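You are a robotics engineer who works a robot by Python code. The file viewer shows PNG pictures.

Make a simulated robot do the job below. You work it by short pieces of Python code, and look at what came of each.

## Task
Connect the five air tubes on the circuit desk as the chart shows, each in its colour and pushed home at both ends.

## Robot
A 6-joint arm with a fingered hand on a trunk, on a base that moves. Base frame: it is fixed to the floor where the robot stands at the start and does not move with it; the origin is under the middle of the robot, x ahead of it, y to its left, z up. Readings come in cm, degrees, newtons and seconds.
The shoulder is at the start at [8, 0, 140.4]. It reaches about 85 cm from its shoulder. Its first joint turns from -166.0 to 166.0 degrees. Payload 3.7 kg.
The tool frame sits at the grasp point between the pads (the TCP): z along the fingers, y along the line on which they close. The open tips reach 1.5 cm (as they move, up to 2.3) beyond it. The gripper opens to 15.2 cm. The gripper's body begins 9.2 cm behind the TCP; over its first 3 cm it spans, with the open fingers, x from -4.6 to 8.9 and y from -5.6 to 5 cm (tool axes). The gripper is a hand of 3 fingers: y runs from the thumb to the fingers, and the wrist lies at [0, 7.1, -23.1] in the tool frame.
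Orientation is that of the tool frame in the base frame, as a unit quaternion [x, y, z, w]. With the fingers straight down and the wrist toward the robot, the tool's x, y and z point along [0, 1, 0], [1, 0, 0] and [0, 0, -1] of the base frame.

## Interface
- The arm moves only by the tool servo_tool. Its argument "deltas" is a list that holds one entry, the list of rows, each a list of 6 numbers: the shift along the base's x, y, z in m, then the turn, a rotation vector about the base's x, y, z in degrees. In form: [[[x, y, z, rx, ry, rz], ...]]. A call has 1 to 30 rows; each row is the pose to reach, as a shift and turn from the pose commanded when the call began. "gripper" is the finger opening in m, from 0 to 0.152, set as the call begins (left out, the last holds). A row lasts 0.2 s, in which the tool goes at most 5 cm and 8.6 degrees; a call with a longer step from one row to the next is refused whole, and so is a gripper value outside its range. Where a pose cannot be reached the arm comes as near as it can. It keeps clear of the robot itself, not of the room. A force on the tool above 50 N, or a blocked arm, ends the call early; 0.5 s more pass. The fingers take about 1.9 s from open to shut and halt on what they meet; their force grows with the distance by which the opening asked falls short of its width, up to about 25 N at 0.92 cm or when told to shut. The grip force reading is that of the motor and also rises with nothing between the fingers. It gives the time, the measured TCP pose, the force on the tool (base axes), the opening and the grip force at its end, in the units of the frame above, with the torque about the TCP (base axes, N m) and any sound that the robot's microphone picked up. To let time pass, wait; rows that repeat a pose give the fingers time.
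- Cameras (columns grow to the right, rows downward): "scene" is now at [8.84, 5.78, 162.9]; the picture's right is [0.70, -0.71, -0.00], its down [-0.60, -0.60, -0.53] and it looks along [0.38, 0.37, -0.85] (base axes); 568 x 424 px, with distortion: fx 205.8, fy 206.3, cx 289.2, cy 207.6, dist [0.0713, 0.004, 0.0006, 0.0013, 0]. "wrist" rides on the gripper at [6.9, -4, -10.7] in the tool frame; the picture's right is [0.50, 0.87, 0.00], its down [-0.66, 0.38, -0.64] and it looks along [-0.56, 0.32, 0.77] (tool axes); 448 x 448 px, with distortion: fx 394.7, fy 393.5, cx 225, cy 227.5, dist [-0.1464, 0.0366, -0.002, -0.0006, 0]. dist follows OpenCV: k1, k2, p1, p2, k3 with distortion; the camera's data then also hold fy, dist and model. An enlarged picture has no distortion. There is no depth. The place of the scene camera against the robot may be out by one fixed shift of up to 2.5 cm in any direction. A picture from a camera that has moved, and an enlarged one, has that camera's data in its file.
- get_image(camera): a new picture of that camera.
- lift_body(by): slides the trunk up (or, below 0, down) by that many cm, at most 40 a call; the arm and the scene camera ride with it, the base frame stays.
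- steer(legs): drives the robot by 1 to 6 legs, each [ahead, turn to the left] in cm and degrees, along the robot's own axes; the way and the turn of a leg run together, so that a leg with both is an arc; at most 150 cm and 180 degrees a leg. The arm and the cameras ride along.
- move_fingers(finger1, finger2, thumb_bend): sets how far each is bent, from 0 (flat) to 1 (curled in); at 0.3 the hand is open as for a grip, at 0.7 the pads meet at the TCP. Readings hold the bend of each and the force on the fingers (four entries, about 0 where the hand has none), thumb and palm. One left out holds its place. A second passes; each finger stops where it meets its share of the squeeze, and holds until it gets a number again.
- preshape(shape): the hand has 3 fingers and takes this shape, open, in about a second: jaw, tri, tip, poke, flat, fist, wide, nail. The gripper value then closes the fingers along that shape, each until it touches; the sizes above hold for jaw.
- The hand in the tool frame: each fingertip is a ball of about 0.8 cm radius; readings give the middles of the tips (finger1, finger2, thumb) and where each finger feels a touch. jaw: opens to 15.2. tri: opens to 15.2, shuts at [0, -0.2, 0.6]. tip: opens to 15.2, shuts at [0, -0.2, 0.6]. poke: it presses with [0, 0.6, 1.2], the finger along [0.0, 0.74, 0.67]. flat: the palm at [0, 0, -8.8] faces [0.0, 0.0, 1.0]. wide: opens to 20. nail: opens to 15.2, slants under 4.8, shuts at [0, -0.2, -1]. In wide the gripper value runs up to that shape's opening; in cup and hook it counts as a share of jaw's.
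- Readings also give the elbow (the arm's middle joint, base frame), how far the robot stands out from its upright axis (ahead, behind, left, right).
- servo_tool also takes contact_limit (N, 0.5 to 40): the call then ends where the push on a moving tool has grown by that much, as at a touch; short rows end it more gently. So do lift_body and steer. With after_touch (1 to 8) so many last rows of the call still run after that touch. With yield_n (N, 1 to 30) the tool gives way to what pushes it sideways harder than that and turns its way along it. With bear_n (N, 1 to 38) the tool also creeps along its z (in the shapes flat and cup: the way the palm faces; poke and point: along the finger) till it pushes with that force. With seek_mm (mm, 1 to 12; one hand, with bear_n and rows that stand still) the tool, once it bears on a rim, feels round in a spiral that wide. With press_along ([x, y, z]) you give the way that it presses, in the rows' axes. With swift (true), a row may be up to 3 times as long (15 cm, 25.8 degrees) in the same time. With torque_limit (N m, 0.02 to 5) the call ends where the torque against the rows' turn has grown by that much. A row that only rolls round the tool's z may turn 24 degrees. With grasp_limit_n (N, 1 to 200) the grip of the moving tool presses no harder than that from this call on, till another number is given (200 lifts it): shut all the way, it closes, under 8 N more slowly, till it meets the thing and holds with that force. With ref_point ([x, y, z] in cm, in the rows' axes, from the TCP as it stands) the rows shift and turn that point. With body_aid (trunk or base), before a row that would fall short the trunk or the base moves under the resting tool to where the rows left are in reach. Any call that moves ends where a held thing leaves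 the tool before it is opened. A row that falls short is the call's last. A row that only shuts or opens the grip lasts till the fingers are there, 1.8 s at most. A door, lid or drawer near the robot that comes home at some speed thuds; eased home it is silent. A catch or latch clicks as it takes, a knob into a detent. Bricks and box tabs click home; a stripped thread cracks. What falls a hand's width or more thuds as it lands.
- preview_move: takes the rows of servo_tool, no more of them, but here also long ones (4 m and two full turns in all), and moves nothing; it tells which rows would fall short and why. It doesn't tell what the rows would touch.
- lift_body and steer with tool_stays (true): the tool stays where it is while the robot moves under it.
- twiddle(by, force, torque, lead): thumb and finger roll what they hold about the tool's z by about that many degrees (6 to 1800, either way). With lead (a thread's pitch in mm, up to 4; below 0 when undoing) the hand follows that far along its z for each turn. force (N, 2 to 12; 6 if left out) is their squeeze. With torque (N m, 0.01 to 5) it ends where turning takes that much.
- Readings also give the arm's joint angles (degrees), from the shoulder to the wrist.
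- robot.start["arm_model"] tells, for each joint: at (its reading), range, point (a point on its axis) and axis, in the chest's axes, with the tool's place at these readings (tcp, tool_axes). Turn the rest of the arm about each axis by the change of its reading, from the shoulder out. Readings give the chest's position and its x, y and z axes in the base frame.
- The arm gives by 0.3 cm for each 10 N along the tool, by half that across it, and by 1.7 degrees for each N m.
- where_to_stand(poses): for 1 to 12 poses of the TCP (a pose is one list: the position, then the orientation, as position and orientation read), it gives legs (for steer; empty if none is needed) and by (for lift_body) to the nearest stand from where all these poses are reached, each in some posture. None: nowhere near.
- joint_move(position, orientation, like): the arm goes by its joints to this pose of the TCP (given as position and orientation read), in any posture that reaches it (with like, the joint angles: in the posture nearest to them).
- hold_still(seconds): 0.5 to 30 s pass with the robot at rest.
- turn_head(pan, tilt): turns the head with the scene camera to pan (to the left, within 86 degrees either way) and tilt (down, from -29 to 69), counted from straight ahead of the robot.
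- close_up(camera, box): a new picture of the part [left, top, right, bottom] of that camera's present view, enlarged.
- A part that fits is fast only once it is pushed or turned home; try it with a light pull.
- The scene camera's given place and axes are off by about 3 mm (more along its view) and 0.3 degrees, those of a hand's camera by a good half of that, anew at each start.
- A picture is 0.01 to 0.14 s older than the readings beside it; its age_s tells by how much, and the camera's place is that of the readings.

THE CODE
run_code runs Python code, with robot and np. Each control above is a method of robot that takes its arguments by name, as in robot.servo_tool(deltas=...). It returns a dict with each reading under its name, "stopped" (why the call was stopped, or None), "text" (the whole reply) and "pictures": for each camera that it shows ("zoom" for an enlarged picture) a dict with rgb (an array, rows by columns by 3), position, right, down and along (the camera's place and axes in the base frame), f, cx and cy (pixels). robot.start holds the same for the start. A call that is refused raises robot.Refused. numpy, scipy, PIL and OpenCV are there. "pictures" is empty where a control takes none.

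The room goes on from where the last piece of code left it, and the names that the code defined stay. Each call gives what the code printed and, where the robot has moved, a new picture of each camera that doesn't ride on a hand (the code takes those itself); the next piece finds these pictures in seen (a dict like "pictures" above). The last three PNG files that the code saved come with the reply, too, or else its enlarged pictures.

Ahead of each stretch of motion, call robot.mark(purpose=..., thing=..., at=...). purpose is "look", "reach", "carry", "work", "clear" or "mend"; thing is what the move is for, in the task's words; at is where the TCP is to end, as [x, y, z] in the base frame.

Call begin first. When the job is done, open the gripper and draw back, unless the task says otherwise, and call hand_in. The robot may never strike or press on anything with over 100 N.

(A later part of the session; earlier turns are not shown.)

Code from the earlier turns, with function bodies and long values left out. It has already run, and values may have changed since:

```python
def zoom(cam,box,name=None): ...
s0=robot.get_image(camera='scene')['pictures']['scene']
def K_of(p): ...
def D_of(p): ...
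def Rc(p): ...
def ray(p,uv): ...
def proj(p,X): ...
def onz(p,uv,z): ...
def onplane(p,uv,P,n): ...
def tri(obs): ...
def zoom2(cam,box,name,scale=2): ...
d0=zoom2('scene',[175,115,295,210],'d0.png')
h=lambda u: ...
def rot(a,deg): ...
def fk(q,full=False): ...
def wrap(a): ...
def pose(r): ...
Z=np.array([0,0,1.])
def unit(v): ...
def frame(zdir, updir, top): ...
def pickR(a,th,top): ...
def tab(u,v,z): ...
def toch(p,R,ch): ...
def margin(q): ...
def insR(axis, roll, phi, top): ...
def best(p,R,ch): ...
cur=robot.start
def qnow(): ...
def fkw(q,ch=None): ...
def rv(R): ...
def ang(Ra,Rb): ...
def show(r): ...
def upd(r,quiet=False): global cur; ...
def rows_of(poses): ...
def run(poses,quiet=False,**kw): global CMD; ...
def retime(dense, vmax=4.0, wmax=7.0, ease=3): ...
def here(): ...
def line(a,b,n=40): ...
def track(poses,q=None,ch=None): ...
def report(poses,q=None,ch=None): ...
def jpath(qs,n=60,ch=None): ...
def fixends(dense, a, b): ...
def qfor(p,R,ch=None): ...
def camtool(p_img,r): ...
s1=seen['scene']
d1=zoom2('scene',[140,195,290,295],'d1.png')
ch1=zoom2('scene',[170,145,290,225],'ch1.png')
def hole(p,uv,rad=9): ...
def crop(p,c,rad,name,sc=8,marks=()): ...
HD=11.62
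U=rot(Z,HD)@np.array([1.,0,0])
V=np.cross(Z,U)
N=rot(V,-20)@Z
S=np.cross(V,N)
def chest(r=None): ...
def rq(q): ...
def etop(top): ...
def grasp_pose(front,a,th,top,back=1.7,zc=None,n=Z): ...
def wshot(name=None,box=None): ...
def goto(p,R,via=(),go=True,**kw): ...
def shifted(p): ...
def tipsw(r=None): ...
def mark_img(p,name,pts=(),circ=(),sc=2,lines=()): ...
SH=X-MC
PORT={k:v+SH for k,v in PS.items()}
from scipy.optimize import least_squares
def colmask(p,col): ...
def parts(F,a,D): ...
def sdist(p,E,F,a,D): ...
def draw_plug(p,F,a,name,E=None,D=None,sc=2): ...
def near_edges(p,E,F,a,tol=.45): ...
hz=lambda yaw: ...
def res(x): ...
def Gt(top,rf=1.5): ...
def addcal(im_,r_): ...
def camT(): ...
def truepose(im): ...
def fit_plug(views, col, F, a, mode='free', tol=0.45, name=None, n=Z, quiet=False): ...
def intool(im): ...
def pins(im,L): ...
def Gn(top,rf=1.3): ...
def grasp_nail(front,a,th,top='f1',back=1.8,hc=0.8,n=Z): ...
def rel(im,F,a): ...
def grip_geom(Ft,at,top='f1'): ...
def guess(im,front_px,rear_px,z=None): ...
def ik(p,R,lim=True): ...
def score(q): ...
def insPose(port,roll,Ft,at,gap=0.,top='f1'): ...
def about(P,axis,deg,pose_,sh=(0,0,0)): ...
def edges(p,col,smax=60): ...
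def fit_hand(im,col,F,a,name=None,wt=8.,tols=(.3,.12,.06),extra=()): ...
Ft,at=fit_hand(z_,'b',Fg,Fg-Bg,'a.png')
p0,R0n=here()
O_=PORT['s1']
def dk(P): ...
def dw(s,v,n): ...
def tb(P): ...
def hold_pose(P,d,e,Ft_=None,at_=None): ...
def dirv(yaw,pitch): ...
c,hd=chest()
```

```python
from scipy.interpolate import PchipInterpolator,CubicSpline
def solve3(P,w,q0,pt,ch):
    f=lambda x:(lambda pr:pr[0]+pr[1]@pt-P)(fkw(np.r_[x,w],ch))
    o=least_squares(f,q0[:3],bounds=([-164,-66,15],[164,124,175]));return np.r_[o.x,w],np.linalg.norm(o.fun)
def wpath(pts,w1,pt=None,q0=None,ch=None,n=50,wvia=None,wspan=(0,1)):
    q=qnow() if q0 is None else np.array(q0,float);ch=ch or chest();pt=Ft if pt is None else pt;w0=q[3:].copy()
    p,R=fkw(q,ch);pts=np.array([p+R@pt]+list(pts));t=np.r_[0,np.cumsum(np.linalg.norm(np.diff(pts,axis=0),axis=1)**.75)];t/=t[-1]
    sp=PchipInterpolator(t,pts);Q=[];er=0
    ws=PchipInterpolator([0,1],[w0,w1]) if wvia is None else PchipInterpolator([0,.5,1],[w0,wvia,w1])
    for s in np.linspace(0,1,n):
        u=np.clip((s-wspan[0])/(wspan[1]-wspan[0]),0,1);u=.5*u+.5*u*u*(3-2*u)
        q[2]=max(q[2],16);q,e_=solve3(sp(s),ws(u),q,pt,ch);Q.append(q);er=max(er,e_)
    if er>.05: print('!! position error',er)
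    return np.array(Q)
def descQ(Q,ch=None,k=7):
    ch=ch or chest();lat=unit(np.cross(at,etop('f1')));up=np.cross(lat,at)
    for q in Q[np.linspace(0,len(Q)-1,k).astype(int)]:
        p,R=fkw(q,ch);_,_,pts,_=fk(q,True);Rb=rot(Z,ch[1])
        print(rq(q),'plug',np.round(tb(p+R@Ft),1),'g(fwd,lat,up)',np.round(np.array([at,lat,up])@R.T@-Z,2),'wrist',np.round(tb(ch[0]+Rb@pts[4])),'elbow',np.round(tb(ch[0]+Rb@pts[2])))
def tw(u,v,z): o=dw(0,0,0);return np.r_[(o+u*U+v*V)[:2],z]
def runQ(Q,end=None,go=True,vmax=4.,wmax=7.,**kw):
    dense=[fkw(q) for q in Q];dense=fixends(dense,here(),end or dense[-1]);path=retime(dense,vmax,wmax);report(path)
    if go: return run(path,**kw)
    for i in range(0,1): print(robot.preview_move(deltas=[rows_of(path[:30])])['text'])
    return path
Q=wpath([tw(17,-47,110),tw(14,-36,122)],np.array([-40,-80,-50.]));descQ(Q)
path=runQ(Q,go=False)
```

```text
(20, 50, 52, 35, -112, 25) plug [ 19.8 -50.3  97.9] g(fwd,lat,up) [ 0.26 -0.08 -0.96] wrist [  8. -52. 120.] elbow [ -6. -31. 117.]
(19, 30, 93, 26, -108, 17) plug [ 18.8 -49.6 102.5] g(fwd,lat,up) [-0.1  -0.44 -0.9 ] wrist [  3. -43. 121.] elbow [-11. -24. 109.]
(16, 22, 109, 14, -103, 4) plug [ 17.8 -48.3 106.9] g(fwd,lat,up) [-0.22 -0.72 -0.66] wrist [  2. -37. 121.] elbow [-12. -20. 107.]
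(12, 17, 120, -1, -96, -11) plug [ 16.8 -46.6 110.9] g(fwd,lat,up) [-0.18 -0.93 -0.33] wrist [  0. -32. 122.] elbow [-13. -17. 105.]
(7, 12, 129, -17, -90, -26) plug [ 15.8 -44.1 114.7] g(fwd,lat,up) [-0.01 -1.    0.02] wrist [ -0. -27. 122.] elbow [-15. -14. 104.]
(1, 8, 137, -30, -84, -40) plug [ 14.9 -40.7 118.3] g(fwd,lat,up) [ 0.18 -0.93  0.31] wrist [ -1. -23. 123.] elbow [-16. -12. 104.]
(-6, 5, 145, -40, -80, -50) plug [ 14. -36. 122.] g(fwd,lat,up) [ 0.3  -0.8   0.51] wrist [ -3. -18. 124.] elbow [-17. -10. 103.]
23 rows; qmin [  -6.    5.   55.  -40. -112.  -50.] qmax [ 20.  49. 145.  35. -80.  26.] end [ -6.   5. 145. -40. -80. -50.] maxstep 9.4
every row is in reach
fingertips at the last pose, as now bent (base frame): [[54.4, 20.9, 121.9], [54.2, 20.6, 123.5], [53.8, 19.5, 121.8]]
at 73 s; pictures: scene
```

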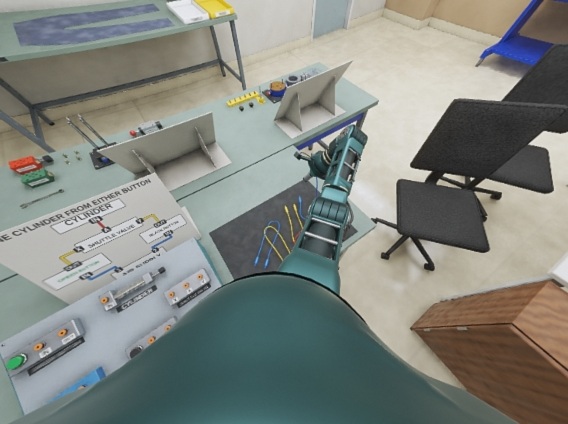

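```python
def scan(P,ch,yaws=range(-120,61,30),pitches=(0,20,40,60,80)):
    print('P',np.round(tb(P)),'trunk',ch[0][2],'heading',round(ch[1]))
    for pitch in pitches:
        print('  pitch',pitch,' '.join(f'{y}:{rq(q)}' for y in yaws for s,q in [best(*hold_pose(P,dirv(y+HD,pitch),Z),ch)] if s>3))
c,hd=chest()
scan(tw(17,-47,110),(c,hd));scan(tw(15,-38,123),(c,hd))
scan(tw(14,0,125),(c,12));scan(tw(12,19,122),(c,12));scan(tw(14,32,108),(c,12))
for tz in (137,130):
  for H in (12,30):
    print(tz,H,[(roll,rq(q)) for roll in (-75,-60,-45,-30,-15) for q in ik(*toch(*insPose(PORT['gIN'],roll,Ft,at),(np.r_[c[:2],tz],H)))])
```

```text
P [ 17. -47. 110.] trunk 136.81 heading -24
  pitch 0 -120:(-6, 39, 94, -18, -92, 125) -90:(3, 32, 110, 9, -98, 98) -60:(16, 31, 110, 37, -108, 73)
  pitch 20 -120:(3, 44, 94, 3, -99, 132) -90:(10, 42, 99, 26, -108, 109)
  pitch 40 -120:(12, 48, 89, 24, -100, 141) -90:(17, 51, 81, 42, -110, 117)
  pitch 60 -120:(21, 51, 78, 44, -97, 146) -90:(21, 62, 52, 55, -108, 118)
  pitch 80 -120:(28, 54, 62, 63, -92, 146)
P [ 15. -38. 123.] trunk 136.81 heading -24
  pitch 0 
  pitch 20 
  pitch 40 
  pitch 60 
  pitch 80 
P [ 14.   0. 125.] trunk 136.81 heading 12
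  pitch 0 
  pitch 20 
  pitch 40 
  pitch 60 
  pitch 80 
P [ 12.  19. 122.] trunk 136.81 heading 12
  pitch 0 
  pitch 20 
  pitch 40 
  pitch 60 
  pitch 80 -60:(-7, 44, 128, 65, -112, -161)
P [ 14.  32. 108.] trunk 136.81 heading 12
  pitch 0 -60:(-64, 40, 86, -38, -99, 151) -30:(-62, 28, 111, -20, -98, 125) 0:(-52, 21, 125, 8, -102, 99)
  pitch 20 -120:(-55, 57, 60, -42, -110, -153) -60:(-57, 39, 99, -20, -103, 156) -30:(-52, 33, 112, 2, -107, 133)
  pitch 40 -120:(-54, 45, 90, -39, -109, -152) -60:(-47, 37, 108, 2, -104, 165) -30:(-41, 37, 108, 26, -108, 144)
  pitch 60 -120:(-53, 34, 112, -35, -102, -145) -90:(-44, 31, 117, -6, -97, -165) -30:(-31, 39, 99, 47, -104, 152)
  pitch 80 -120:(-51, 20, 126, -32, -87, -133) -90:(-36, 21, 125, 9, -81, -158) -30:(-24, 41, 86, 65, -99, 154)
137 12 [(-75, (-39, 16, 81, -127, 25, -36)), (-75, (-39, 16, 81, 53, -25, 144)), (-60, (-35, 23, 74, -118, 43, -49)), (-60, (-35, 23, 74, 62, -43, 131)), (-45, (-33, 32, 62, 66, -58, 121)), (-30, (-32, 45, 41, 67, -69, 109))]
137 30 [(-75, (-18, 14, 84, -125, 28, -38)), (-75, (-18, 14, 84, 55, -28, 142)), (-60, (-14, 21, 77, -117, 46, -50)), (-60, (-14, 21, 77, 63, -46, 130)), (-45, (-12, 30, 65, 66, -61, 122)), (-30, (-12, 42, 47, 66, -72, 111))]
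130 12 [(-75, (-39, 18, 94, -145, 36, -16)), (-75, (-39, 18, 94, 35, -36, 164)), (-60, (-35, 24, 87, -129, 51, -33)), (-60, (-35, 24, 87, 51, -51, 147)), (-45, (-33, 33, 75, 58, -65, 136)), (-30, (-32, 43, 59, 62, -76, 125)), (-15, (-33, 60, 28, 62, -82, 108))]
130 30 [(-75, (-18, 16, 97, -141, 38, -19)), (-75, (-18, 16, 97, 39, -38, 161)), (-60, (-14, 23, 90, -127, 54, -34)), (-60, (-14, 23, 90, 53, -54, 146)), (-45, (-12, 31, 79, 59, -68, 136)), (-30, (-12, 41, 63, 62, -79, 126)), (-15, (-13, 55, 38, 62, -87, 112))]
at 73 s; pictures: none, as the robot has not moved
```

```python
c,hd=chest();up_=cur['trunk travel left (down, up)'][1];print(up_)
chH=(c+[0,0,10.5],hd)
Q=wpath([tw(17,-47,115),tw(14,-40,120)],np.array([30,-110,100.]),ch=chH);descQ(Q,chH)
chH2=(c+[0,0,10.5],12)
Q2=wpath([tw(15,5,121),tw(13,21,120)],np.array([55,-108,150.]),ch=chH2,q0=Q[-1]);descQ(Q2,chH2)
```

```text
10.9
(20, 50, 52, 35, -112, 25) plug [ 19.8 -50.3 108.4] g(fwd,lat,up) [ 0.26 -0.08 -0.96] wrist [  8. -52. 130.] elbow [ -6. -31. 128.]
(19, 37, 81, 35, -112, 34) plug [ 18.8 -49.4 110.9] g(fwd,lat,up) [ 0.1  -0.19 -0.98] wrist [  5. -46. 131.] elbow [ -9. -26. 122.]
(17, 33, 94, 34, -111, 47) plug [ 17.9 -48.3 113.2] g(fwd,lat,up) [ 0.06 -0.19 -0.98] wrist [  5. -43. 133.] elbow [ -9. -24. 120.]
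(15, 30, 103, 33, -111, 62) plug [ 16.9 -46.8 115.2] g(fwd,lat,up) [ 0.07 -0.15 -0.99] wrist [  4. -39. 135.] elbow [ -9. -23. 120.]
(13, 29, 110, 32, -111, 77) plug [ 15.9 -45.1 116.9] g(fwd,lat,up) [ 0.1  -0.08 -0.99] wrist [  4. -37. 137.] elbow [ -9. -22. 119.]
(11, 28, 117, 31, -110, 90) plug [ 15.  -42.9 118.5] g(fwd,lat,up) [ 0.13  0.   -0.99] wrist [  3. -34. 138.] elbow [ -9. -21. 119.]
(9, 25, 126, 30, -110, 100) plug [ 14. -40. 120.] g(fwd,lat,up) [ 0.15  0.09 -0.98] wrist [  2. -30. 139.] elbow [-10. -19. 118.]
(9, 25, 126, 30, -110, 100) plug [ 27.8  -7.8 120. ] g(fwd,lat,up) [ 0.15  0.09 -0.98] wrist [ 12.  -7. 139.] elbow [ -3.  -5. 118.]
(7, 17, 140, 33, -110, 106) plug [ 22.5  -4.2 120.5] g(fwd,lat,up) [ 0.14  0.19 -0.97] wrist [  6.  -5. 138.] elbow [ -8.  -4. 116.]
(4, 12, 149, 37, -109, 114) plug [ 18.2  -0.2 120.9] g(fwd,lat,up) [ 0.21  0.29 -0.94] wrist [  1.  -4. 138.] elbow [-10.  -3. 115.]
(1, 11, 153, 42, -109, 124) plug [ 15.4   4.1 121. ] g(fwd,lat,up) [ 0.32  0.35 -0.88] wrist [ -1.  -3. 139.] elbow [-11.  -2. 114.]
(-3, 13, 152, 47, -109, 134) plug [ 13.8   8.8 120.9] g(fwd,lat,up) [ 0.46  0.38 -0.8 ] wrist [  0.  -1. 139.] elbow [-10.  -2. 115.]
(-9, 17, 145, 52, -108, 143) plug [ 12.8  14.3 120.6] g(fwd,lat,up) [ 0.61  0.35 -0.71] wrist [  3.   2. 140.] elbow [ -8.  -0. 116.]
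(-17, 25, 129, 55, -108, 150) plug [ 13.  21. 120.] g(fwd,lat,up) [ 0.77  0.23 -0.59] wrist [ 10.   7. 140.] elbow [ -4.   3. 118.]
at 73 s; pictures: none, as the robot has not moved
```

```python
robot.mark(purpose='carry',thing='blue air tube',at=tw(14,-40,120).tolist())
r=upd(robot.lift_body(by=10.5),True);CMD=None
Q=wpath([tw(17,-47,115),tw(14,-40,120)],np.array([30,-110,100.]))
r=runQ(Q)
z_=wshot('a.png',[150,150,290,290]);w_=wshot('b.png')
zs=zoom2('scene',[220,130,400,280],'c.png')
```

```text
13 rows; qmin [   9.   25.   54.   30. -111.   26.] qmax [  20.   49.  125.   35. -110.  100.] end [   9.   25.  125.   30. -110.  100.] maxstep 12.2
t 78.1 stop None p [56.4, 17.09, 120.31] F [0.0, -0.3, 0.0] M [-0.01, 0.03, 0.02] gap 0.6 grip 9.9 q [8.9, 24.9, 0.0, 125.7, 30.2, -110.3, 99.9]
   tips [[0.55, 0.28, -1.3], [-1.07, 0.59, -1.08], [-0.03, -1.08, -1.12]] ff [0.0, 9.8, 0.0, 0.0, 11.6, 0.0] bend [0.77, 0.74, 0.93] chest [7.21, 44.62, 147.58]
   >> touch: [-, [-0.98, 0.14, -0.7], [-0.34, -0.47, -0.72]]
   >> joints allow a turn about the tool's z of: [80.0, 0.0]
at 80 s; pictures: scene, a.png, b.png, c.png
```

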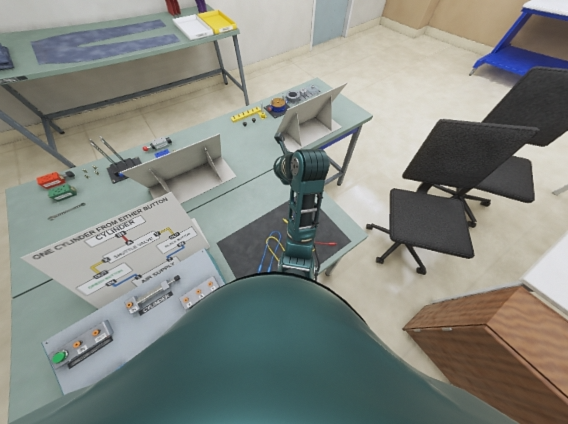

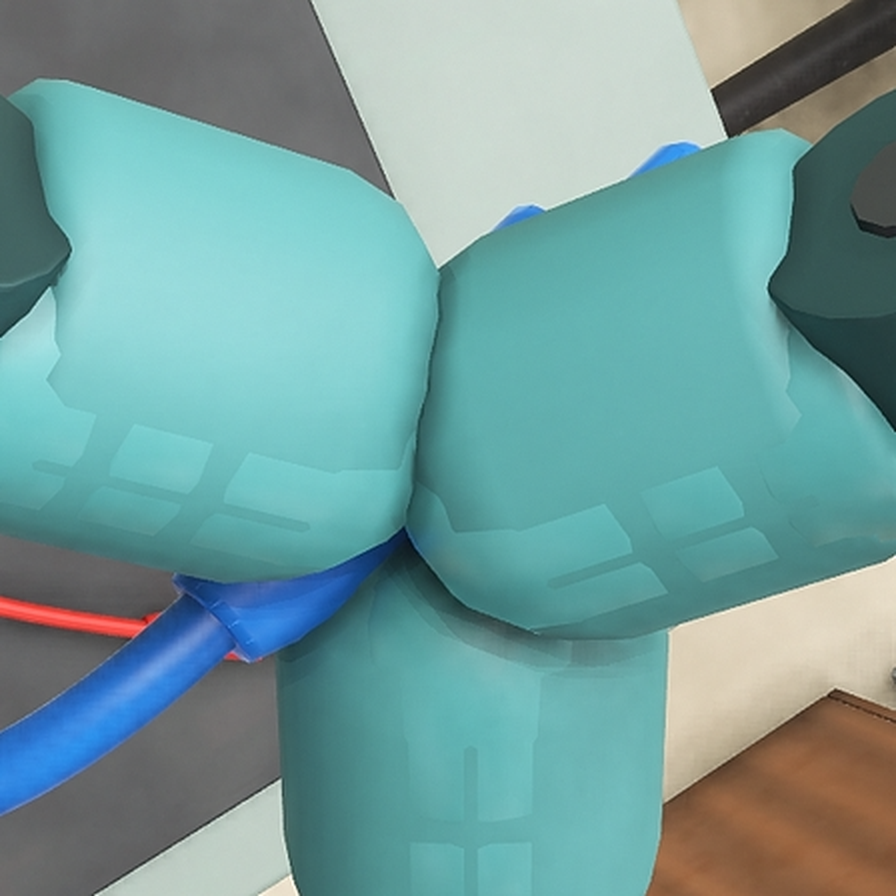

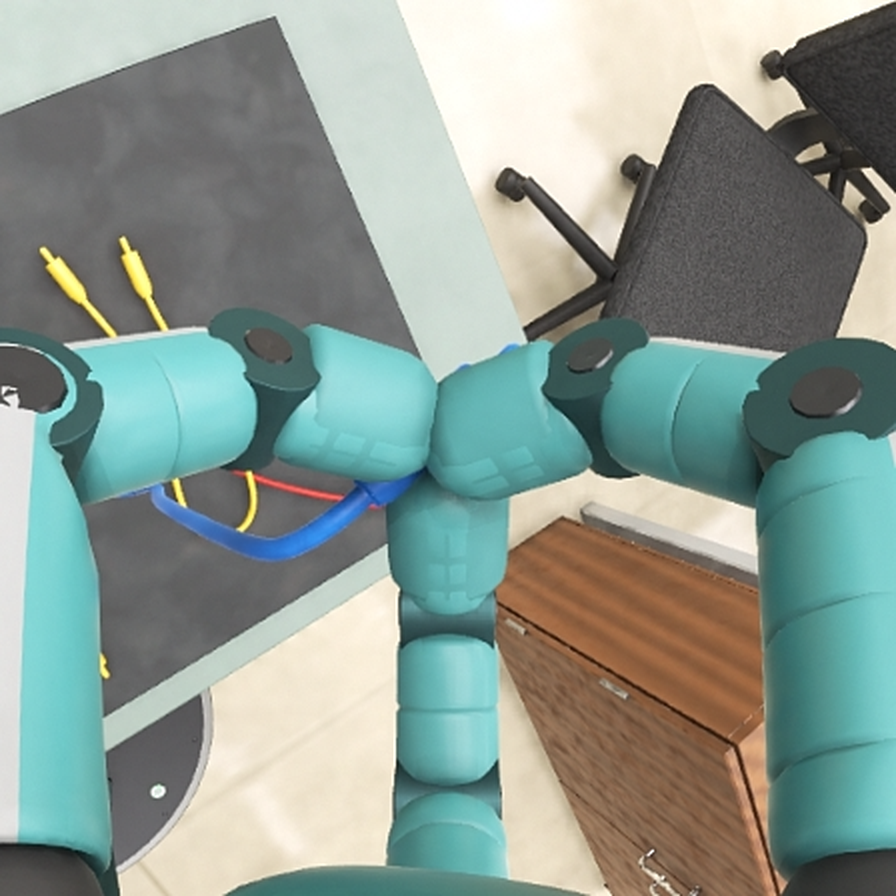

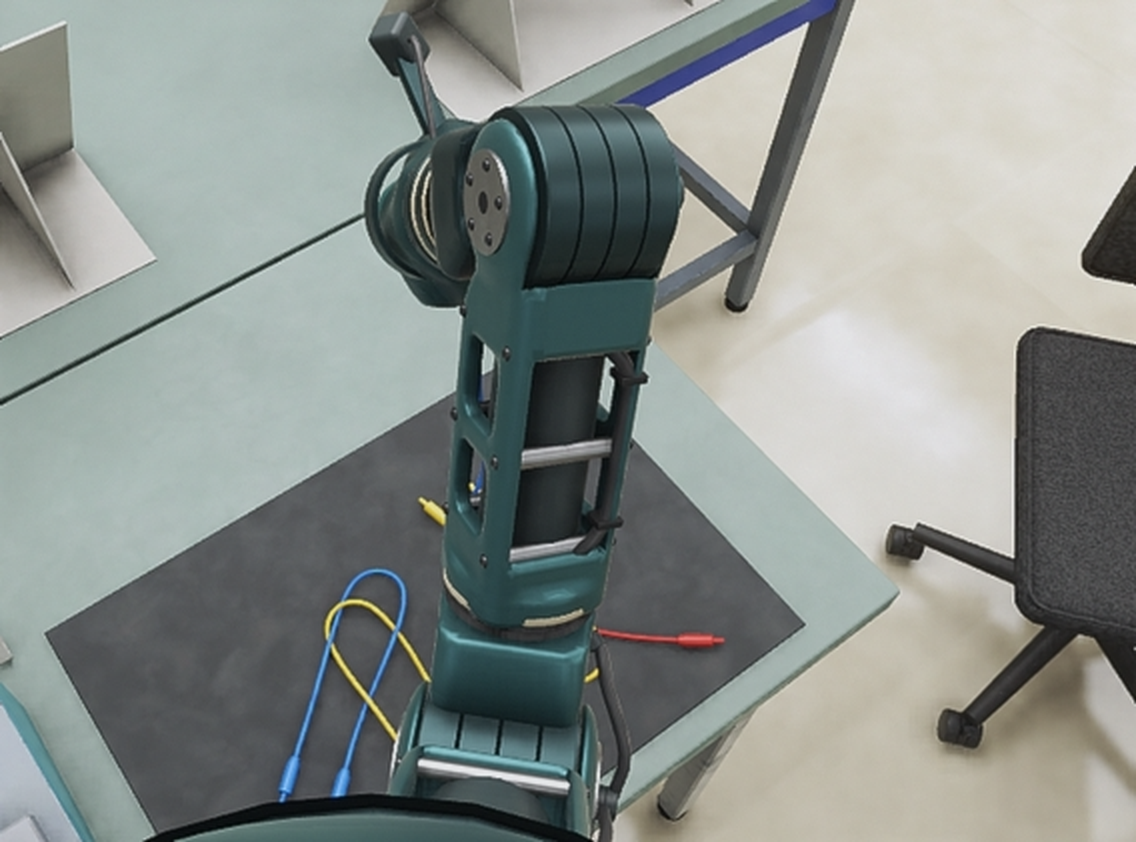

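```python
za=wshot('a.png',[20,215,200,395])
zs=zoom2('scene',[280,200,335,255],'c.png')
for nm,u in dict(red1=(240,475),red2=(345,497),yel=(247,520),blue=(135,492)).items(): print(nm,tb(onz(w_,h(u),80.4)))
```

```text
red1 [  3.815 -40.251  80.4  ]
red2 [ -1.305 -45.99   80.4  ]
yel [  0.841 -39.232  80.4  ]
blue [  6.197 -33.872  80.4  ]
at 82 s; pictures: a.png, c.png
```

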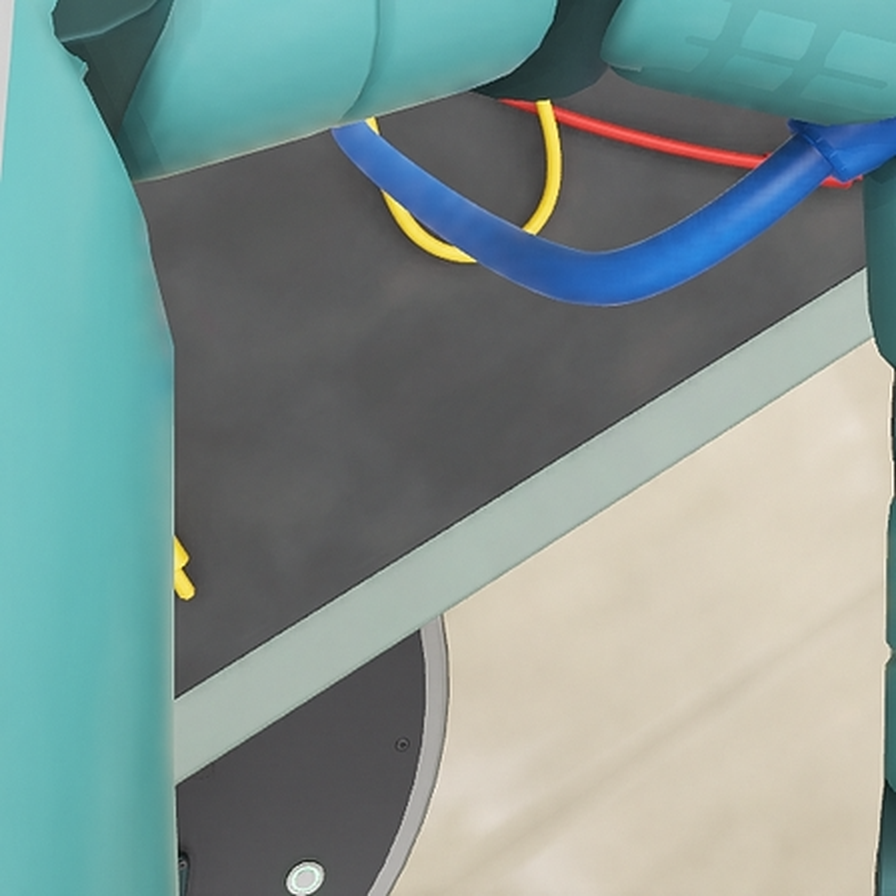

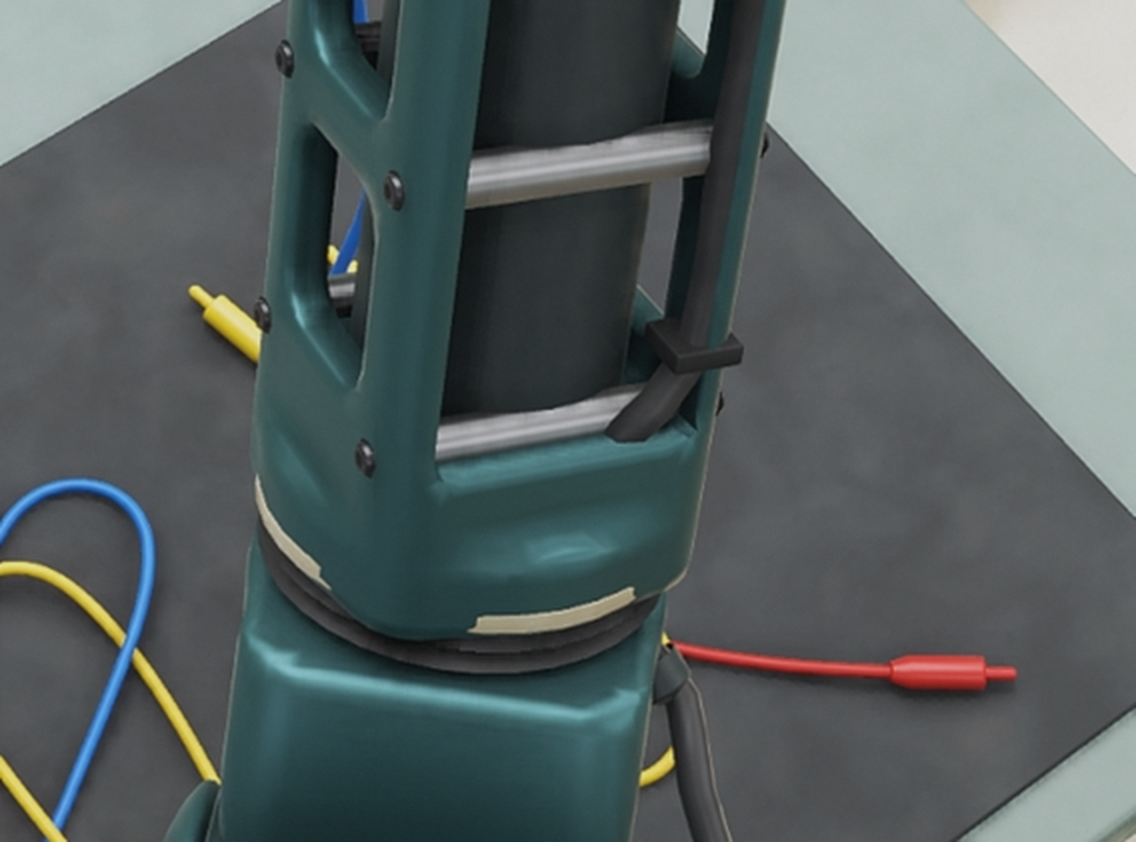

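```python
Q=wpath([tw(19,-30,121.5),tw(22,-17,122)],np.array([45,-110,118.]));descQ(Q,k=5)
robot.mark(purpose='carry',thing='blue air tube',at=tw(22,-17,122).tolist())
r=runQ(Q,vmax=2.5)
w_=wshot('b.png')
zs=zoom2('scene',[220,160,380,290],'c.png')
```

```text
(9, 25, 126, 30, -110, 100) plug [ 13.8 -39.9 120. ] g(fwd,lat,up) [ 0.16  0.08 -0.98] wrist [  2. -30. 139.] elbow [-10. -19. 118.]
(3, 25, 128, 33, -110, 103) plug [ 17.  -34.9 121. ] g(fwd,lat,up) [ 0.18  0.14 -0.97] wrist [  3. -27. 140.] elbow [ -9. -18. 118.]
(-1, 25, 130, 37, -110, 109) plug [ 19.1 -29.5 121.5] g(fwd,lat,up) [ 0.23  0.2  -0.95] wrist [  4. -25. 140.] elbow [ -8. -17. 118.]
(-6, 24, 132, 42, -110, 114) plug [ 20.5 -23.6 121.8] g(fwd,lat,up) [ 0.29  0.25 -0.92] wrist [  5. -22. 141.] elbow [ -7. -15. 118.]
(-13, 25, 133, 45, -110, 118) plug [ 22. -17. 122.] g(fwd,lat,up) [ 0.34  0.28 -0.9 ] wrist [  6. -19. 141.] elbow [ -6. -14. 118.]
13 rows; qmin [ -13.   24.  125.   30. -110.  100.] qmax [   8.   25.  133.   45. -110.  118.] end [ -13.   25.  133.   45. -110.  118.] maxstep 2.4
t 84.9 stop None p [59.43, 40.91, 122.44] F [0.8, 0.0, -0.6] M [0.0, 0.0, -0.01] gap 0.59 grip 9.9 q [-13.3, 24.5, 0.0, 132.8, 45.3, -110.1, 118.2]
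   tips [[0.55, 0.28, -1.3], [-1.07, 0.59, -1.08], [-0.03, -1.08, -1.12]] ff [0.1, 10.0, 0.0, 0.0, 12.2, 0.0] bend [0.77, 0.74, 0.93] chest [7.22, 44.62, 147.57]
   >> touch: [-, [-0.9, 0.03, -0.63], [-0.27, -0.63, -0.62]]
   >> joints allow a turn about the tool's z of: [60.0, 0.0]
at 86 s; pictures: scene, b.png, c.png
```

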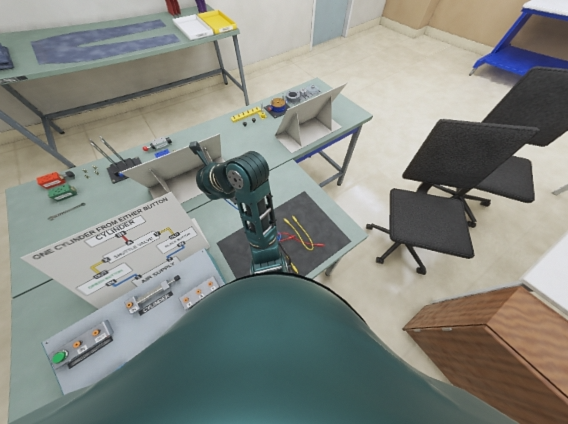

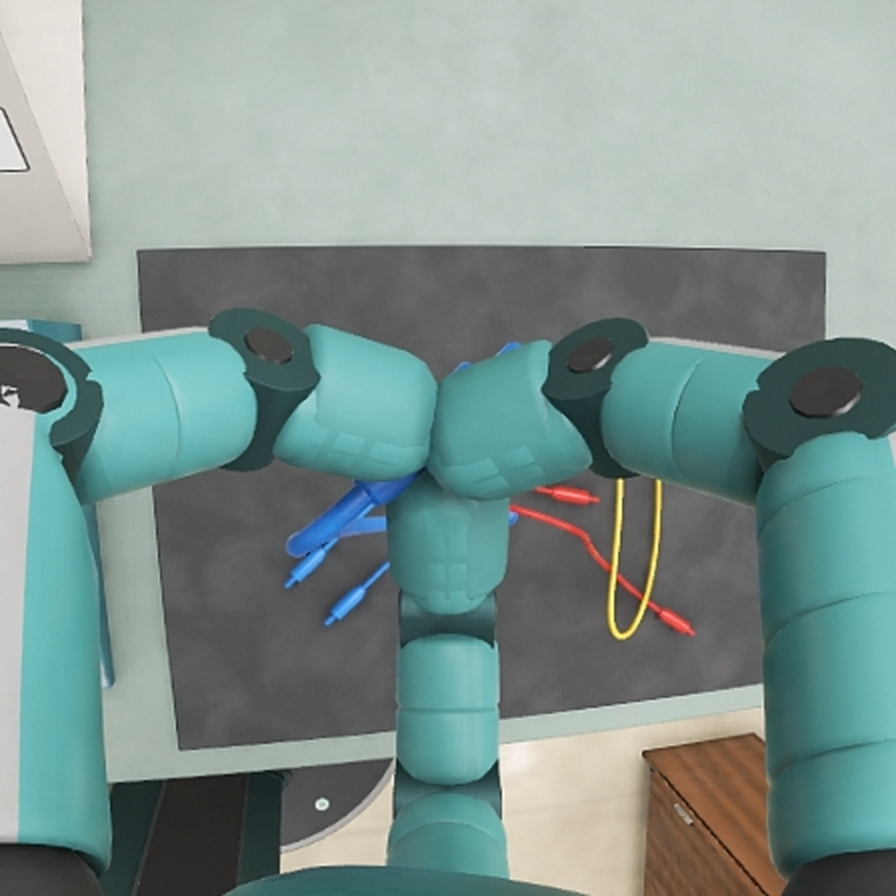

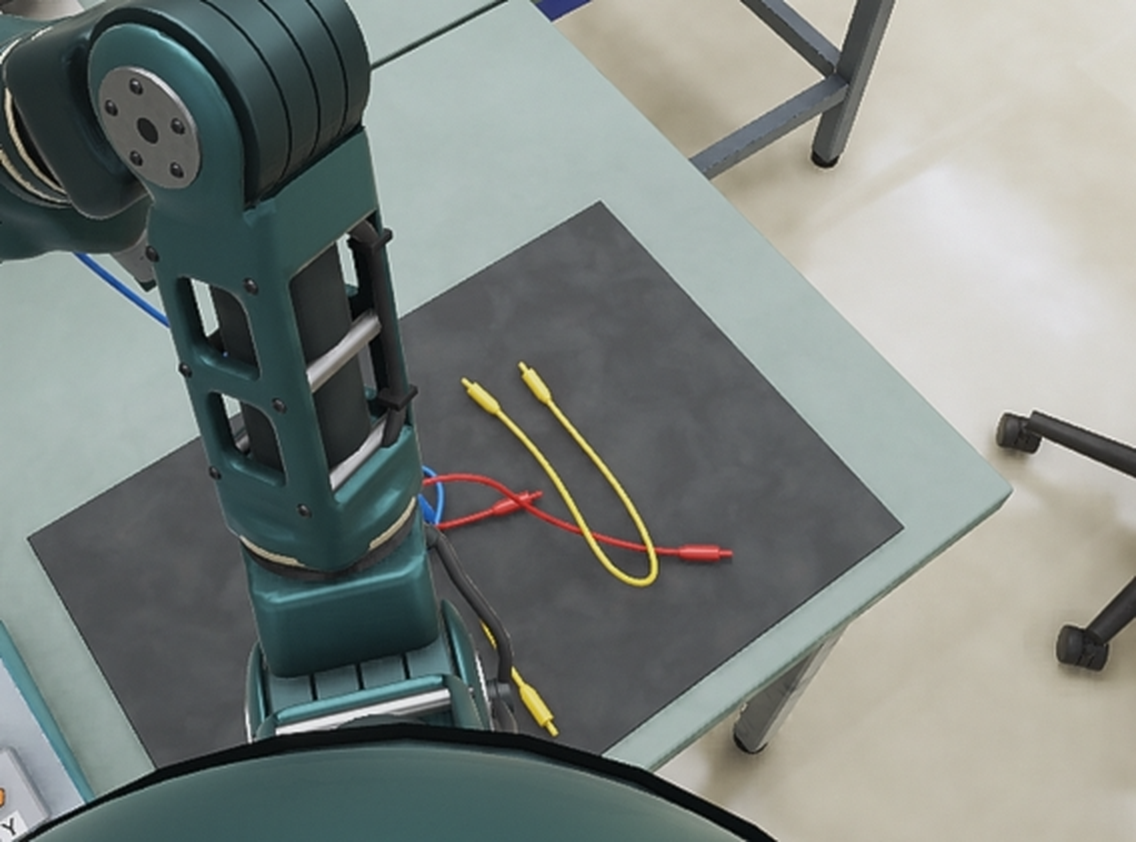

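```python
za=wshot('a.png',[225,215,355,345])
robot.mark(purpose='look',thing='blue air tube, free end',at=cur['position'])
r=upd(robot.turn_head(pan=60,tilt=58),True)
s_=robot.get_image(camera='scene')['pictures']['scene'];uv=proj(shifted(s_),[tw(18,-20,85),tw(20,-15,120)]);print(uv)
u0,v0=uv.mean(0);zs=zoom2('scene',[max(0,int(u0-75)),int(v0-70),min(568,int(u0+75)),int(v0+60)],'c.png')
```

```text
[[367.944 263.319]
 [391.669 211.936]]
at 87 s; pictures: scene, a.png, c.png
```

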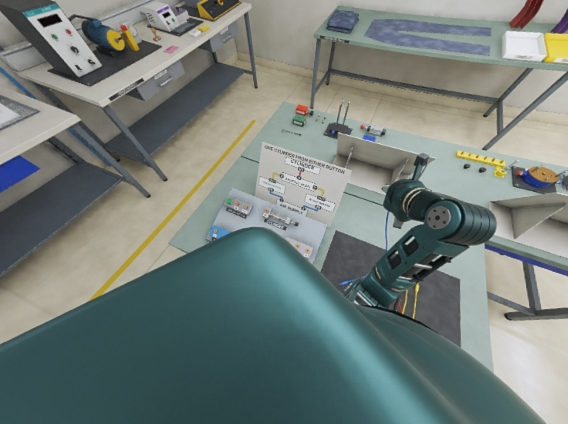

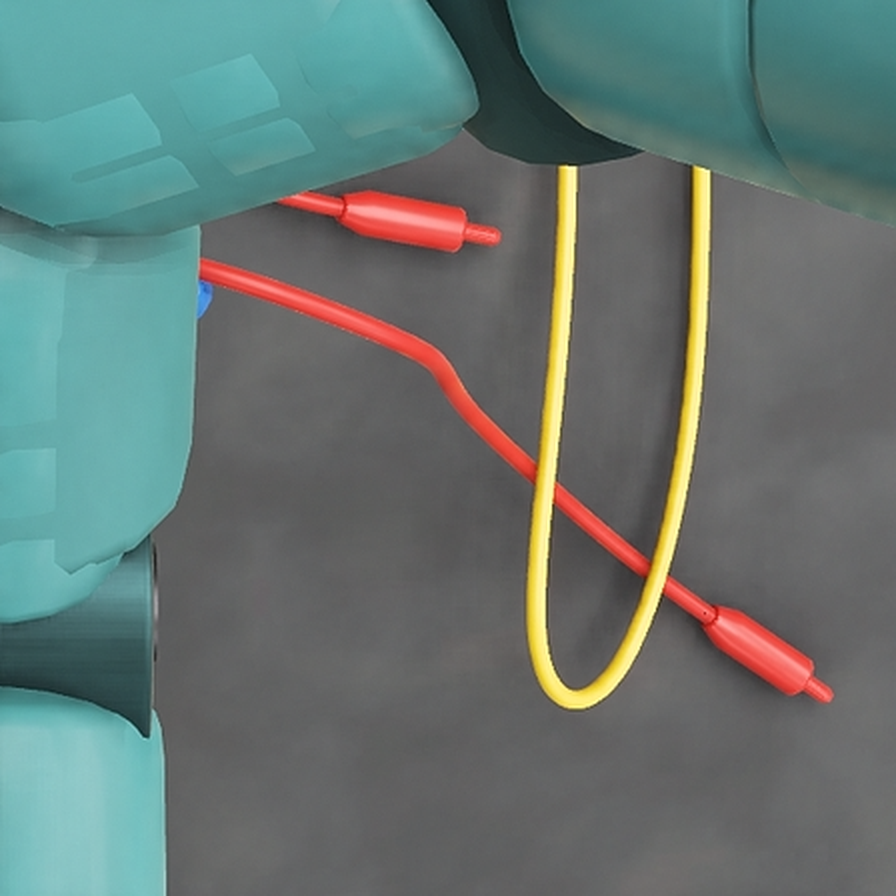

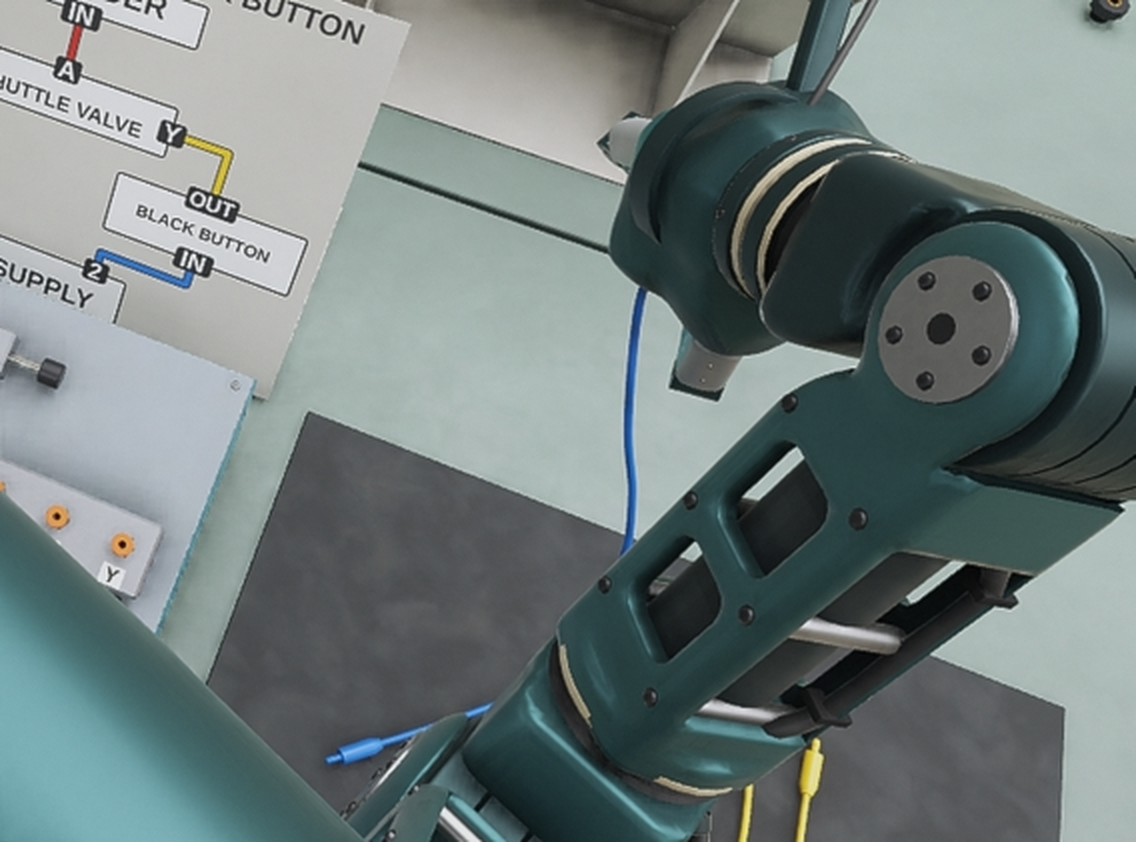

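```python
Q=wpath([tw(24,-9,122)],np.array([45,-110,120.]));descQ(Q,k=3)
robot.mark(purpose='carry',thing='blue air tube',at=tw(24,-9,122).tolist())
r=runQ(Q,vmax=2.)
w_=wshot('b.png');za=wshot('a.png',[230,225,400,395])
s_=robot.get_image(camera='scene')['pictures']['scene'];zs=zoom2('scene',[310,200,460,330],'c.png')
```

```text
(-13, 24, 133, 45, -110, 118) plug [ 21.9 -16.9 122. ] g(fwd,lat,up) [ 0.35  0.28 -0.89] wrist [  6. -19. 141.] elbow [ -6. -14. 118.]
(-18, 25, 132, 45, -110, 119) plug [ 22.9 -13.  122. ] g(fwd,lat,up) [ 0.36  0.28 -0.89] wrist [  8. -16. 141.] elbow [ -5. -12. 118.]
(-24, 27, 129, 45, -110, 120) plug [ 24.  -9. 122.] g(fwd,lat,up) [ 0.38  0.27 -0.88] wrist [  9. -14. 141.] elbow [ -4. -11. 119.]
8 rows; qmin [ -24.   25.  129.   45. -110.  118.] qmax [ -14.   27.  133.   45. -110.  120.] end [ -24.   27.  129.   45. -110.  120.] maxstep 2.2
t 89.4 stop None p [59.68, 48.96, 122.44] F [0.1, 0.3, -0.4] M [-0.03, 0.0, 0.0] gap 0.51 grip 9.6 q [-23.6, 26.8, 0.0, 129.6, 45.1, -110.4, 119.9]
   tips [[0.48, 0.26, -1.14], [-1.11, 0.64, -0.93], [-0.01, -0.99, -1.13]] ff [0.1, 10.1, 0.0, 0.0, 12.7, 0.0] bend [0.77, 0.74, 0.92] chest [7.23, 44.62, 147.57]
   >> touch: [-, [-0.87, 0.07, -0.66], [-0.31, -0.6, -0.57]]
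   >> joints allow a turn about the tool's z of: [60.0, 0.0]
at 92 s; pictures: scene, b.png, a.png, c.png
```

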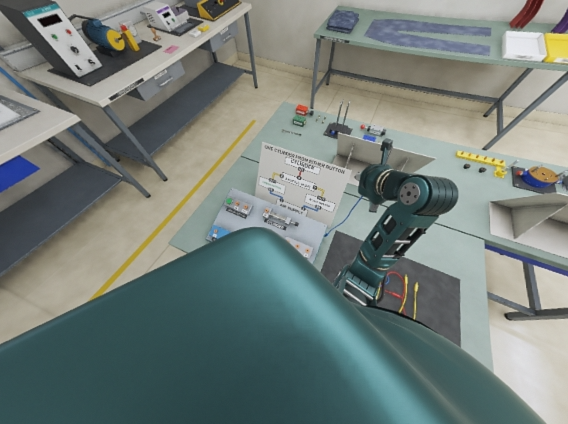

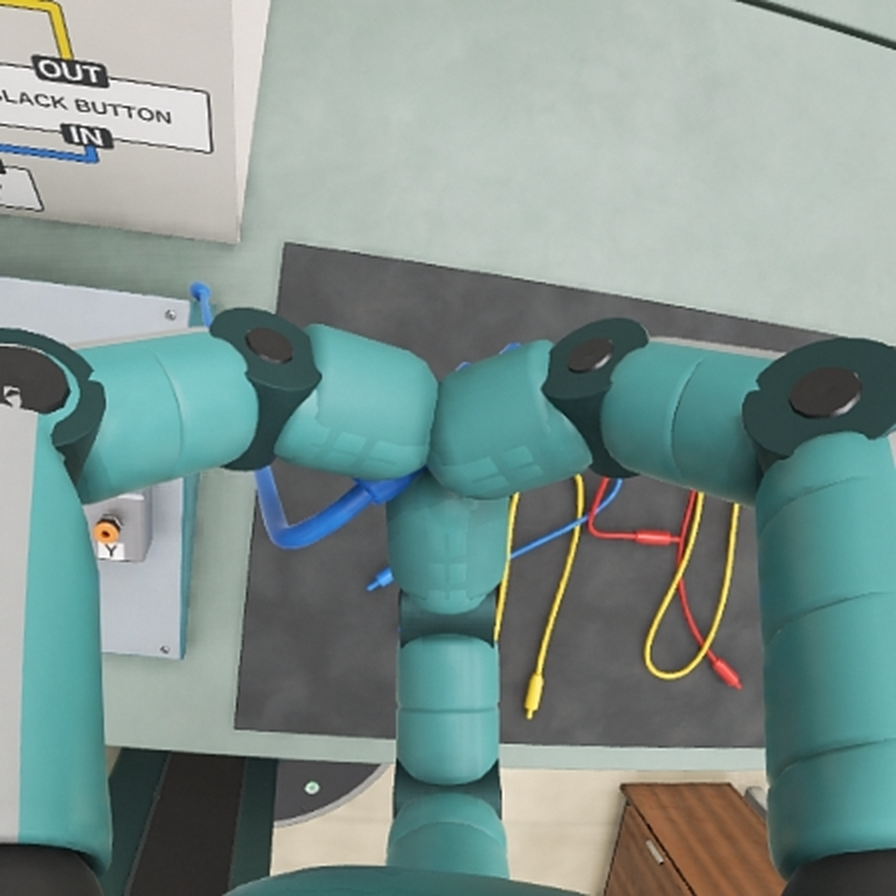

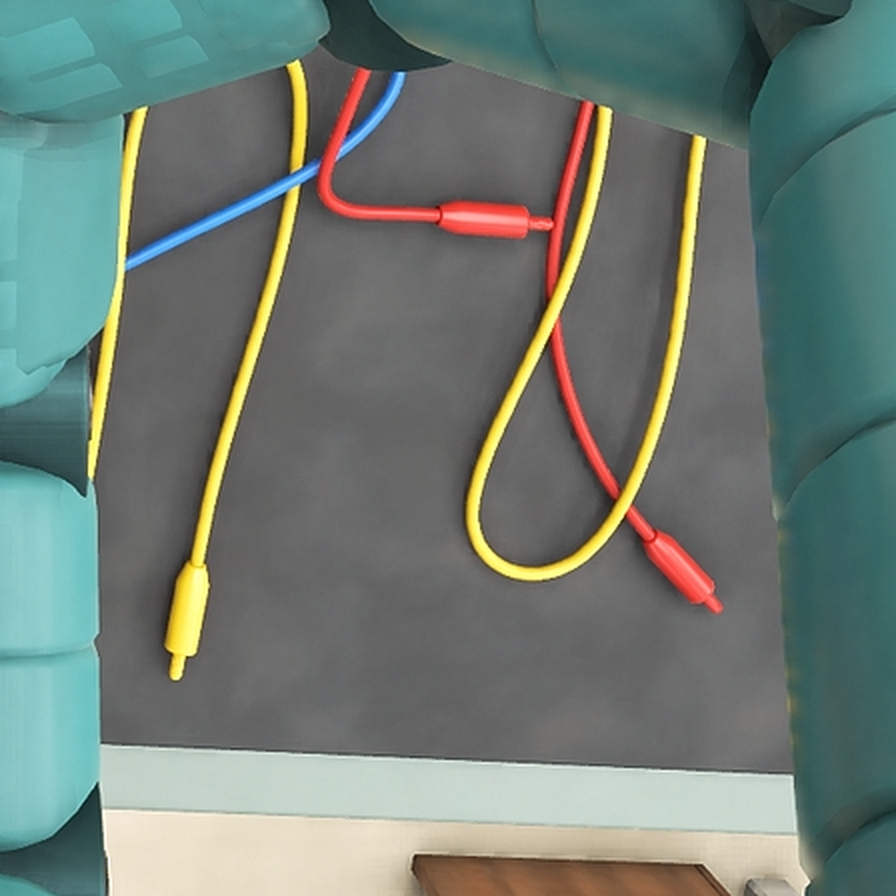

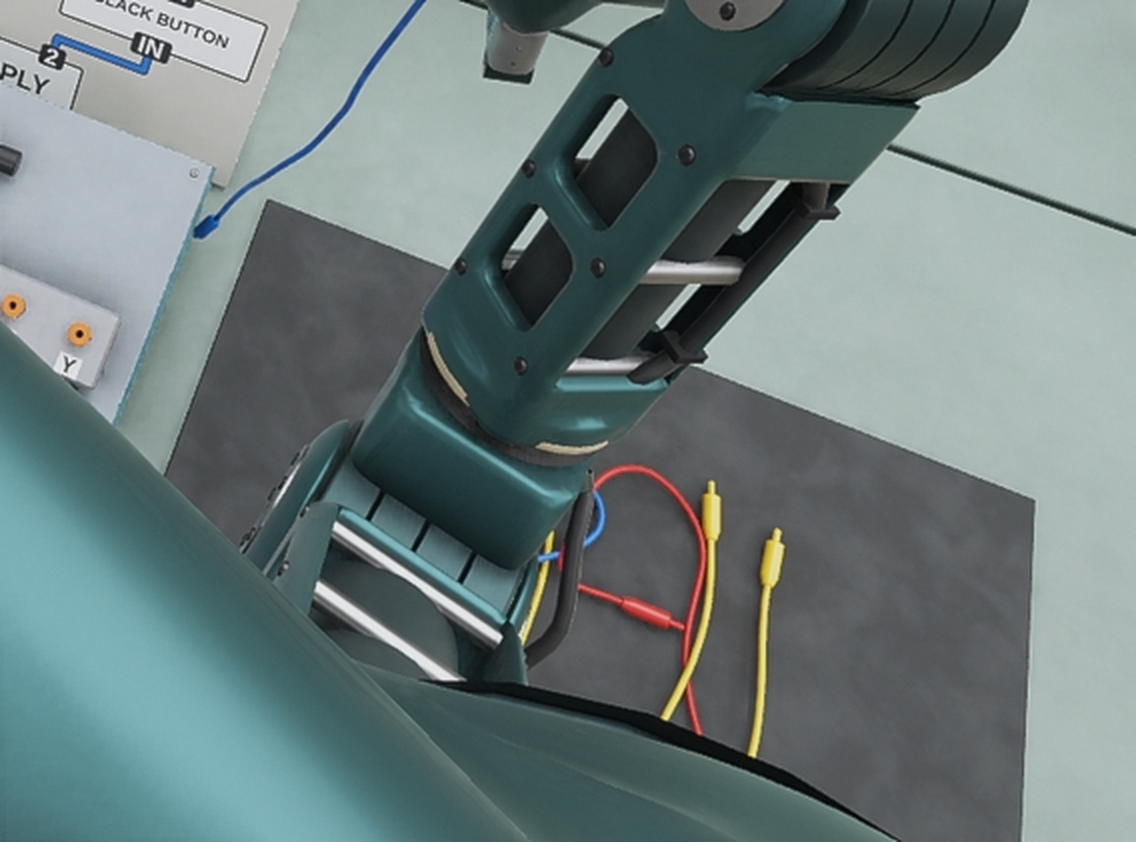

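```python
c,hd=chest()
for tz in (130,140):
 for H in (1,15):
  for sv in ((13.5,25),):
    print(tz,H,sv,[(y,rq(q)) for y in range(-150,-29,15) for q in ik(*toch(*grasp_nail(dw(*sv,.5),rot(N,y)@S,33,hc=.55,n=N),(np.r_[c[:2],tz],H)))])
for tz in (128,137):
    print('s1',tz,[(roll,rq(q)) for roll in (-150,-135,-120,-105,-90,-75,-60,-45,-30) for q in ik(*toch(*insPose(PORT['s1'],roll,Ft,at),(np.r_[c[:2],tz],1)))])
```

```text
130 1 (13.5, 25) [(-150, (-62, 39, 64, -46, -109, -116)), (-135, (-65, 37, 65, -49, -103, -127)), (-120, (-68, 34, 68, -52, -97, -138)), (-105, (-71, 30, 73, -52, -91, -149)), (-90, (-73, 26, 79, -52, -85, -161)), (-60, (-75, 15, 92, -44, -74, 172)), (-45, (-75, 10, 99, -36, -69, 157)), (-30, (-73, 5, 105, -26, -66, 139))]
130 15 (13.5, 25) [(-150, (-46, 36, 70, -46, -110, -119)), (-135, (-50, 34, 71, -50, -104, -130)), (-120, (-53, 31, 74, -52, -98, -140)), (-105, (-56, 27, 79, -52, -92, -151)), (-90, (-58, 23, 84, -51, -86, -163)), (-60, (-60, 12, 97, -43, -74, 171)), (-45, (-60, 7, 103, -35, -69, 155)), (-30, (-58, 2, 109, -25, -66, 137))]
140 1 (13.5, 25) [(-150, (-62, 43, 35, -43, -90, -98)), (-135, (-65, 41, 36, -48, -86, -107)), (-120, (-68, 38, 40, -52, -81, -118)), (-105, (-71, 33, 47, -54, -77, -130)), (-90, (-73, 27, 54, -55, -71, -142)), (-75, (-75, 21, 62, -54, -65, -155)), (-60, (-75, 16, 70, -51, -59, -170)), (-45, (-75, 10, 77, 136, 52, -7)), (-30, (-73, 5, 84, 147, 47, -29)), (-30, (-73, 5, 84, -33, -47, 151))]
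140 15 (13.5, 25) [(-150, (-46, 37, 46, -43, -94, -103)), (-135, (-50, 36, 47, -48, -89, -112)), (-120, (-53, 32, 50, -51, -83, -122)), (-105, (-56, 28, 55, -54, -78, -133)), (-90, (-58, 23, 61, -55, -72, -145)), (-75, (-60, 18, 68, -53, -66, -158)), (-45, (-60, 7, 82, 137, 52, -10)), (-45, (-60, 7, 82, -43, -52, 170)), (-30, (-58, 2, 87, 148, 47, -31)), (-30, (-58, 2, 87, -32, -47, 149))]
s1 128 [(-150, (-99, 35, 46, -90, -100, -41)), (-135, (-98, 23, 68, -92, -84, -56)), (-120, (-94, 14, 82, -88, -66, -68)), (-105, (-88, 9, 92, 102, 47, 98)), (-105, (-88, 9, 92, -78, -47, -82)), (-90, (-80, 7, 99, 128, 31, 70)), (-90, (-80, 7, 99, -52, -31, -110)), (-75, (-72, 8, 101, -4, -27, -159)), (-60, (-65, 12, 98, -150, 38, -14)), (-60, (-65, 12, 98, 30, -38, 166)), (-45, (-61, 19, 92, -135, 53, -30)), (-45, (-61, 19, 92, 45, -53, 150)), (-30, (-59, 28, 81, 53, -67, 139))]
s1 137 [(-135, (-98, 32, 29, -95, -85, -27)), (-120, (-94, 18, 56, -98, -67, -44)), (-105, (-88, 11, 70, 83, 46, 126)), (-105, (-88, 11, 70, -97, -46, -54)), (-90, (-80, 7, 78, 90, 24, 112)), (-90, (-80, 7, 78, -90, -24, -68)), (-75, (-72, 8, 81, -15, -8, -148)), (-60, (-65, 12, 80, -129, 23, -38)), (-60, (-65, 12, 80, 51, -23, 142)), (-45, (-61, 18, 74, -121, 42, -51)), (-45, (-61, 18, 74, 59, -42, 129)), (-30, (-59, 27, 63, 62, -57, 121))]
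at 92 s; pictures: none, as the robot has not moved
```

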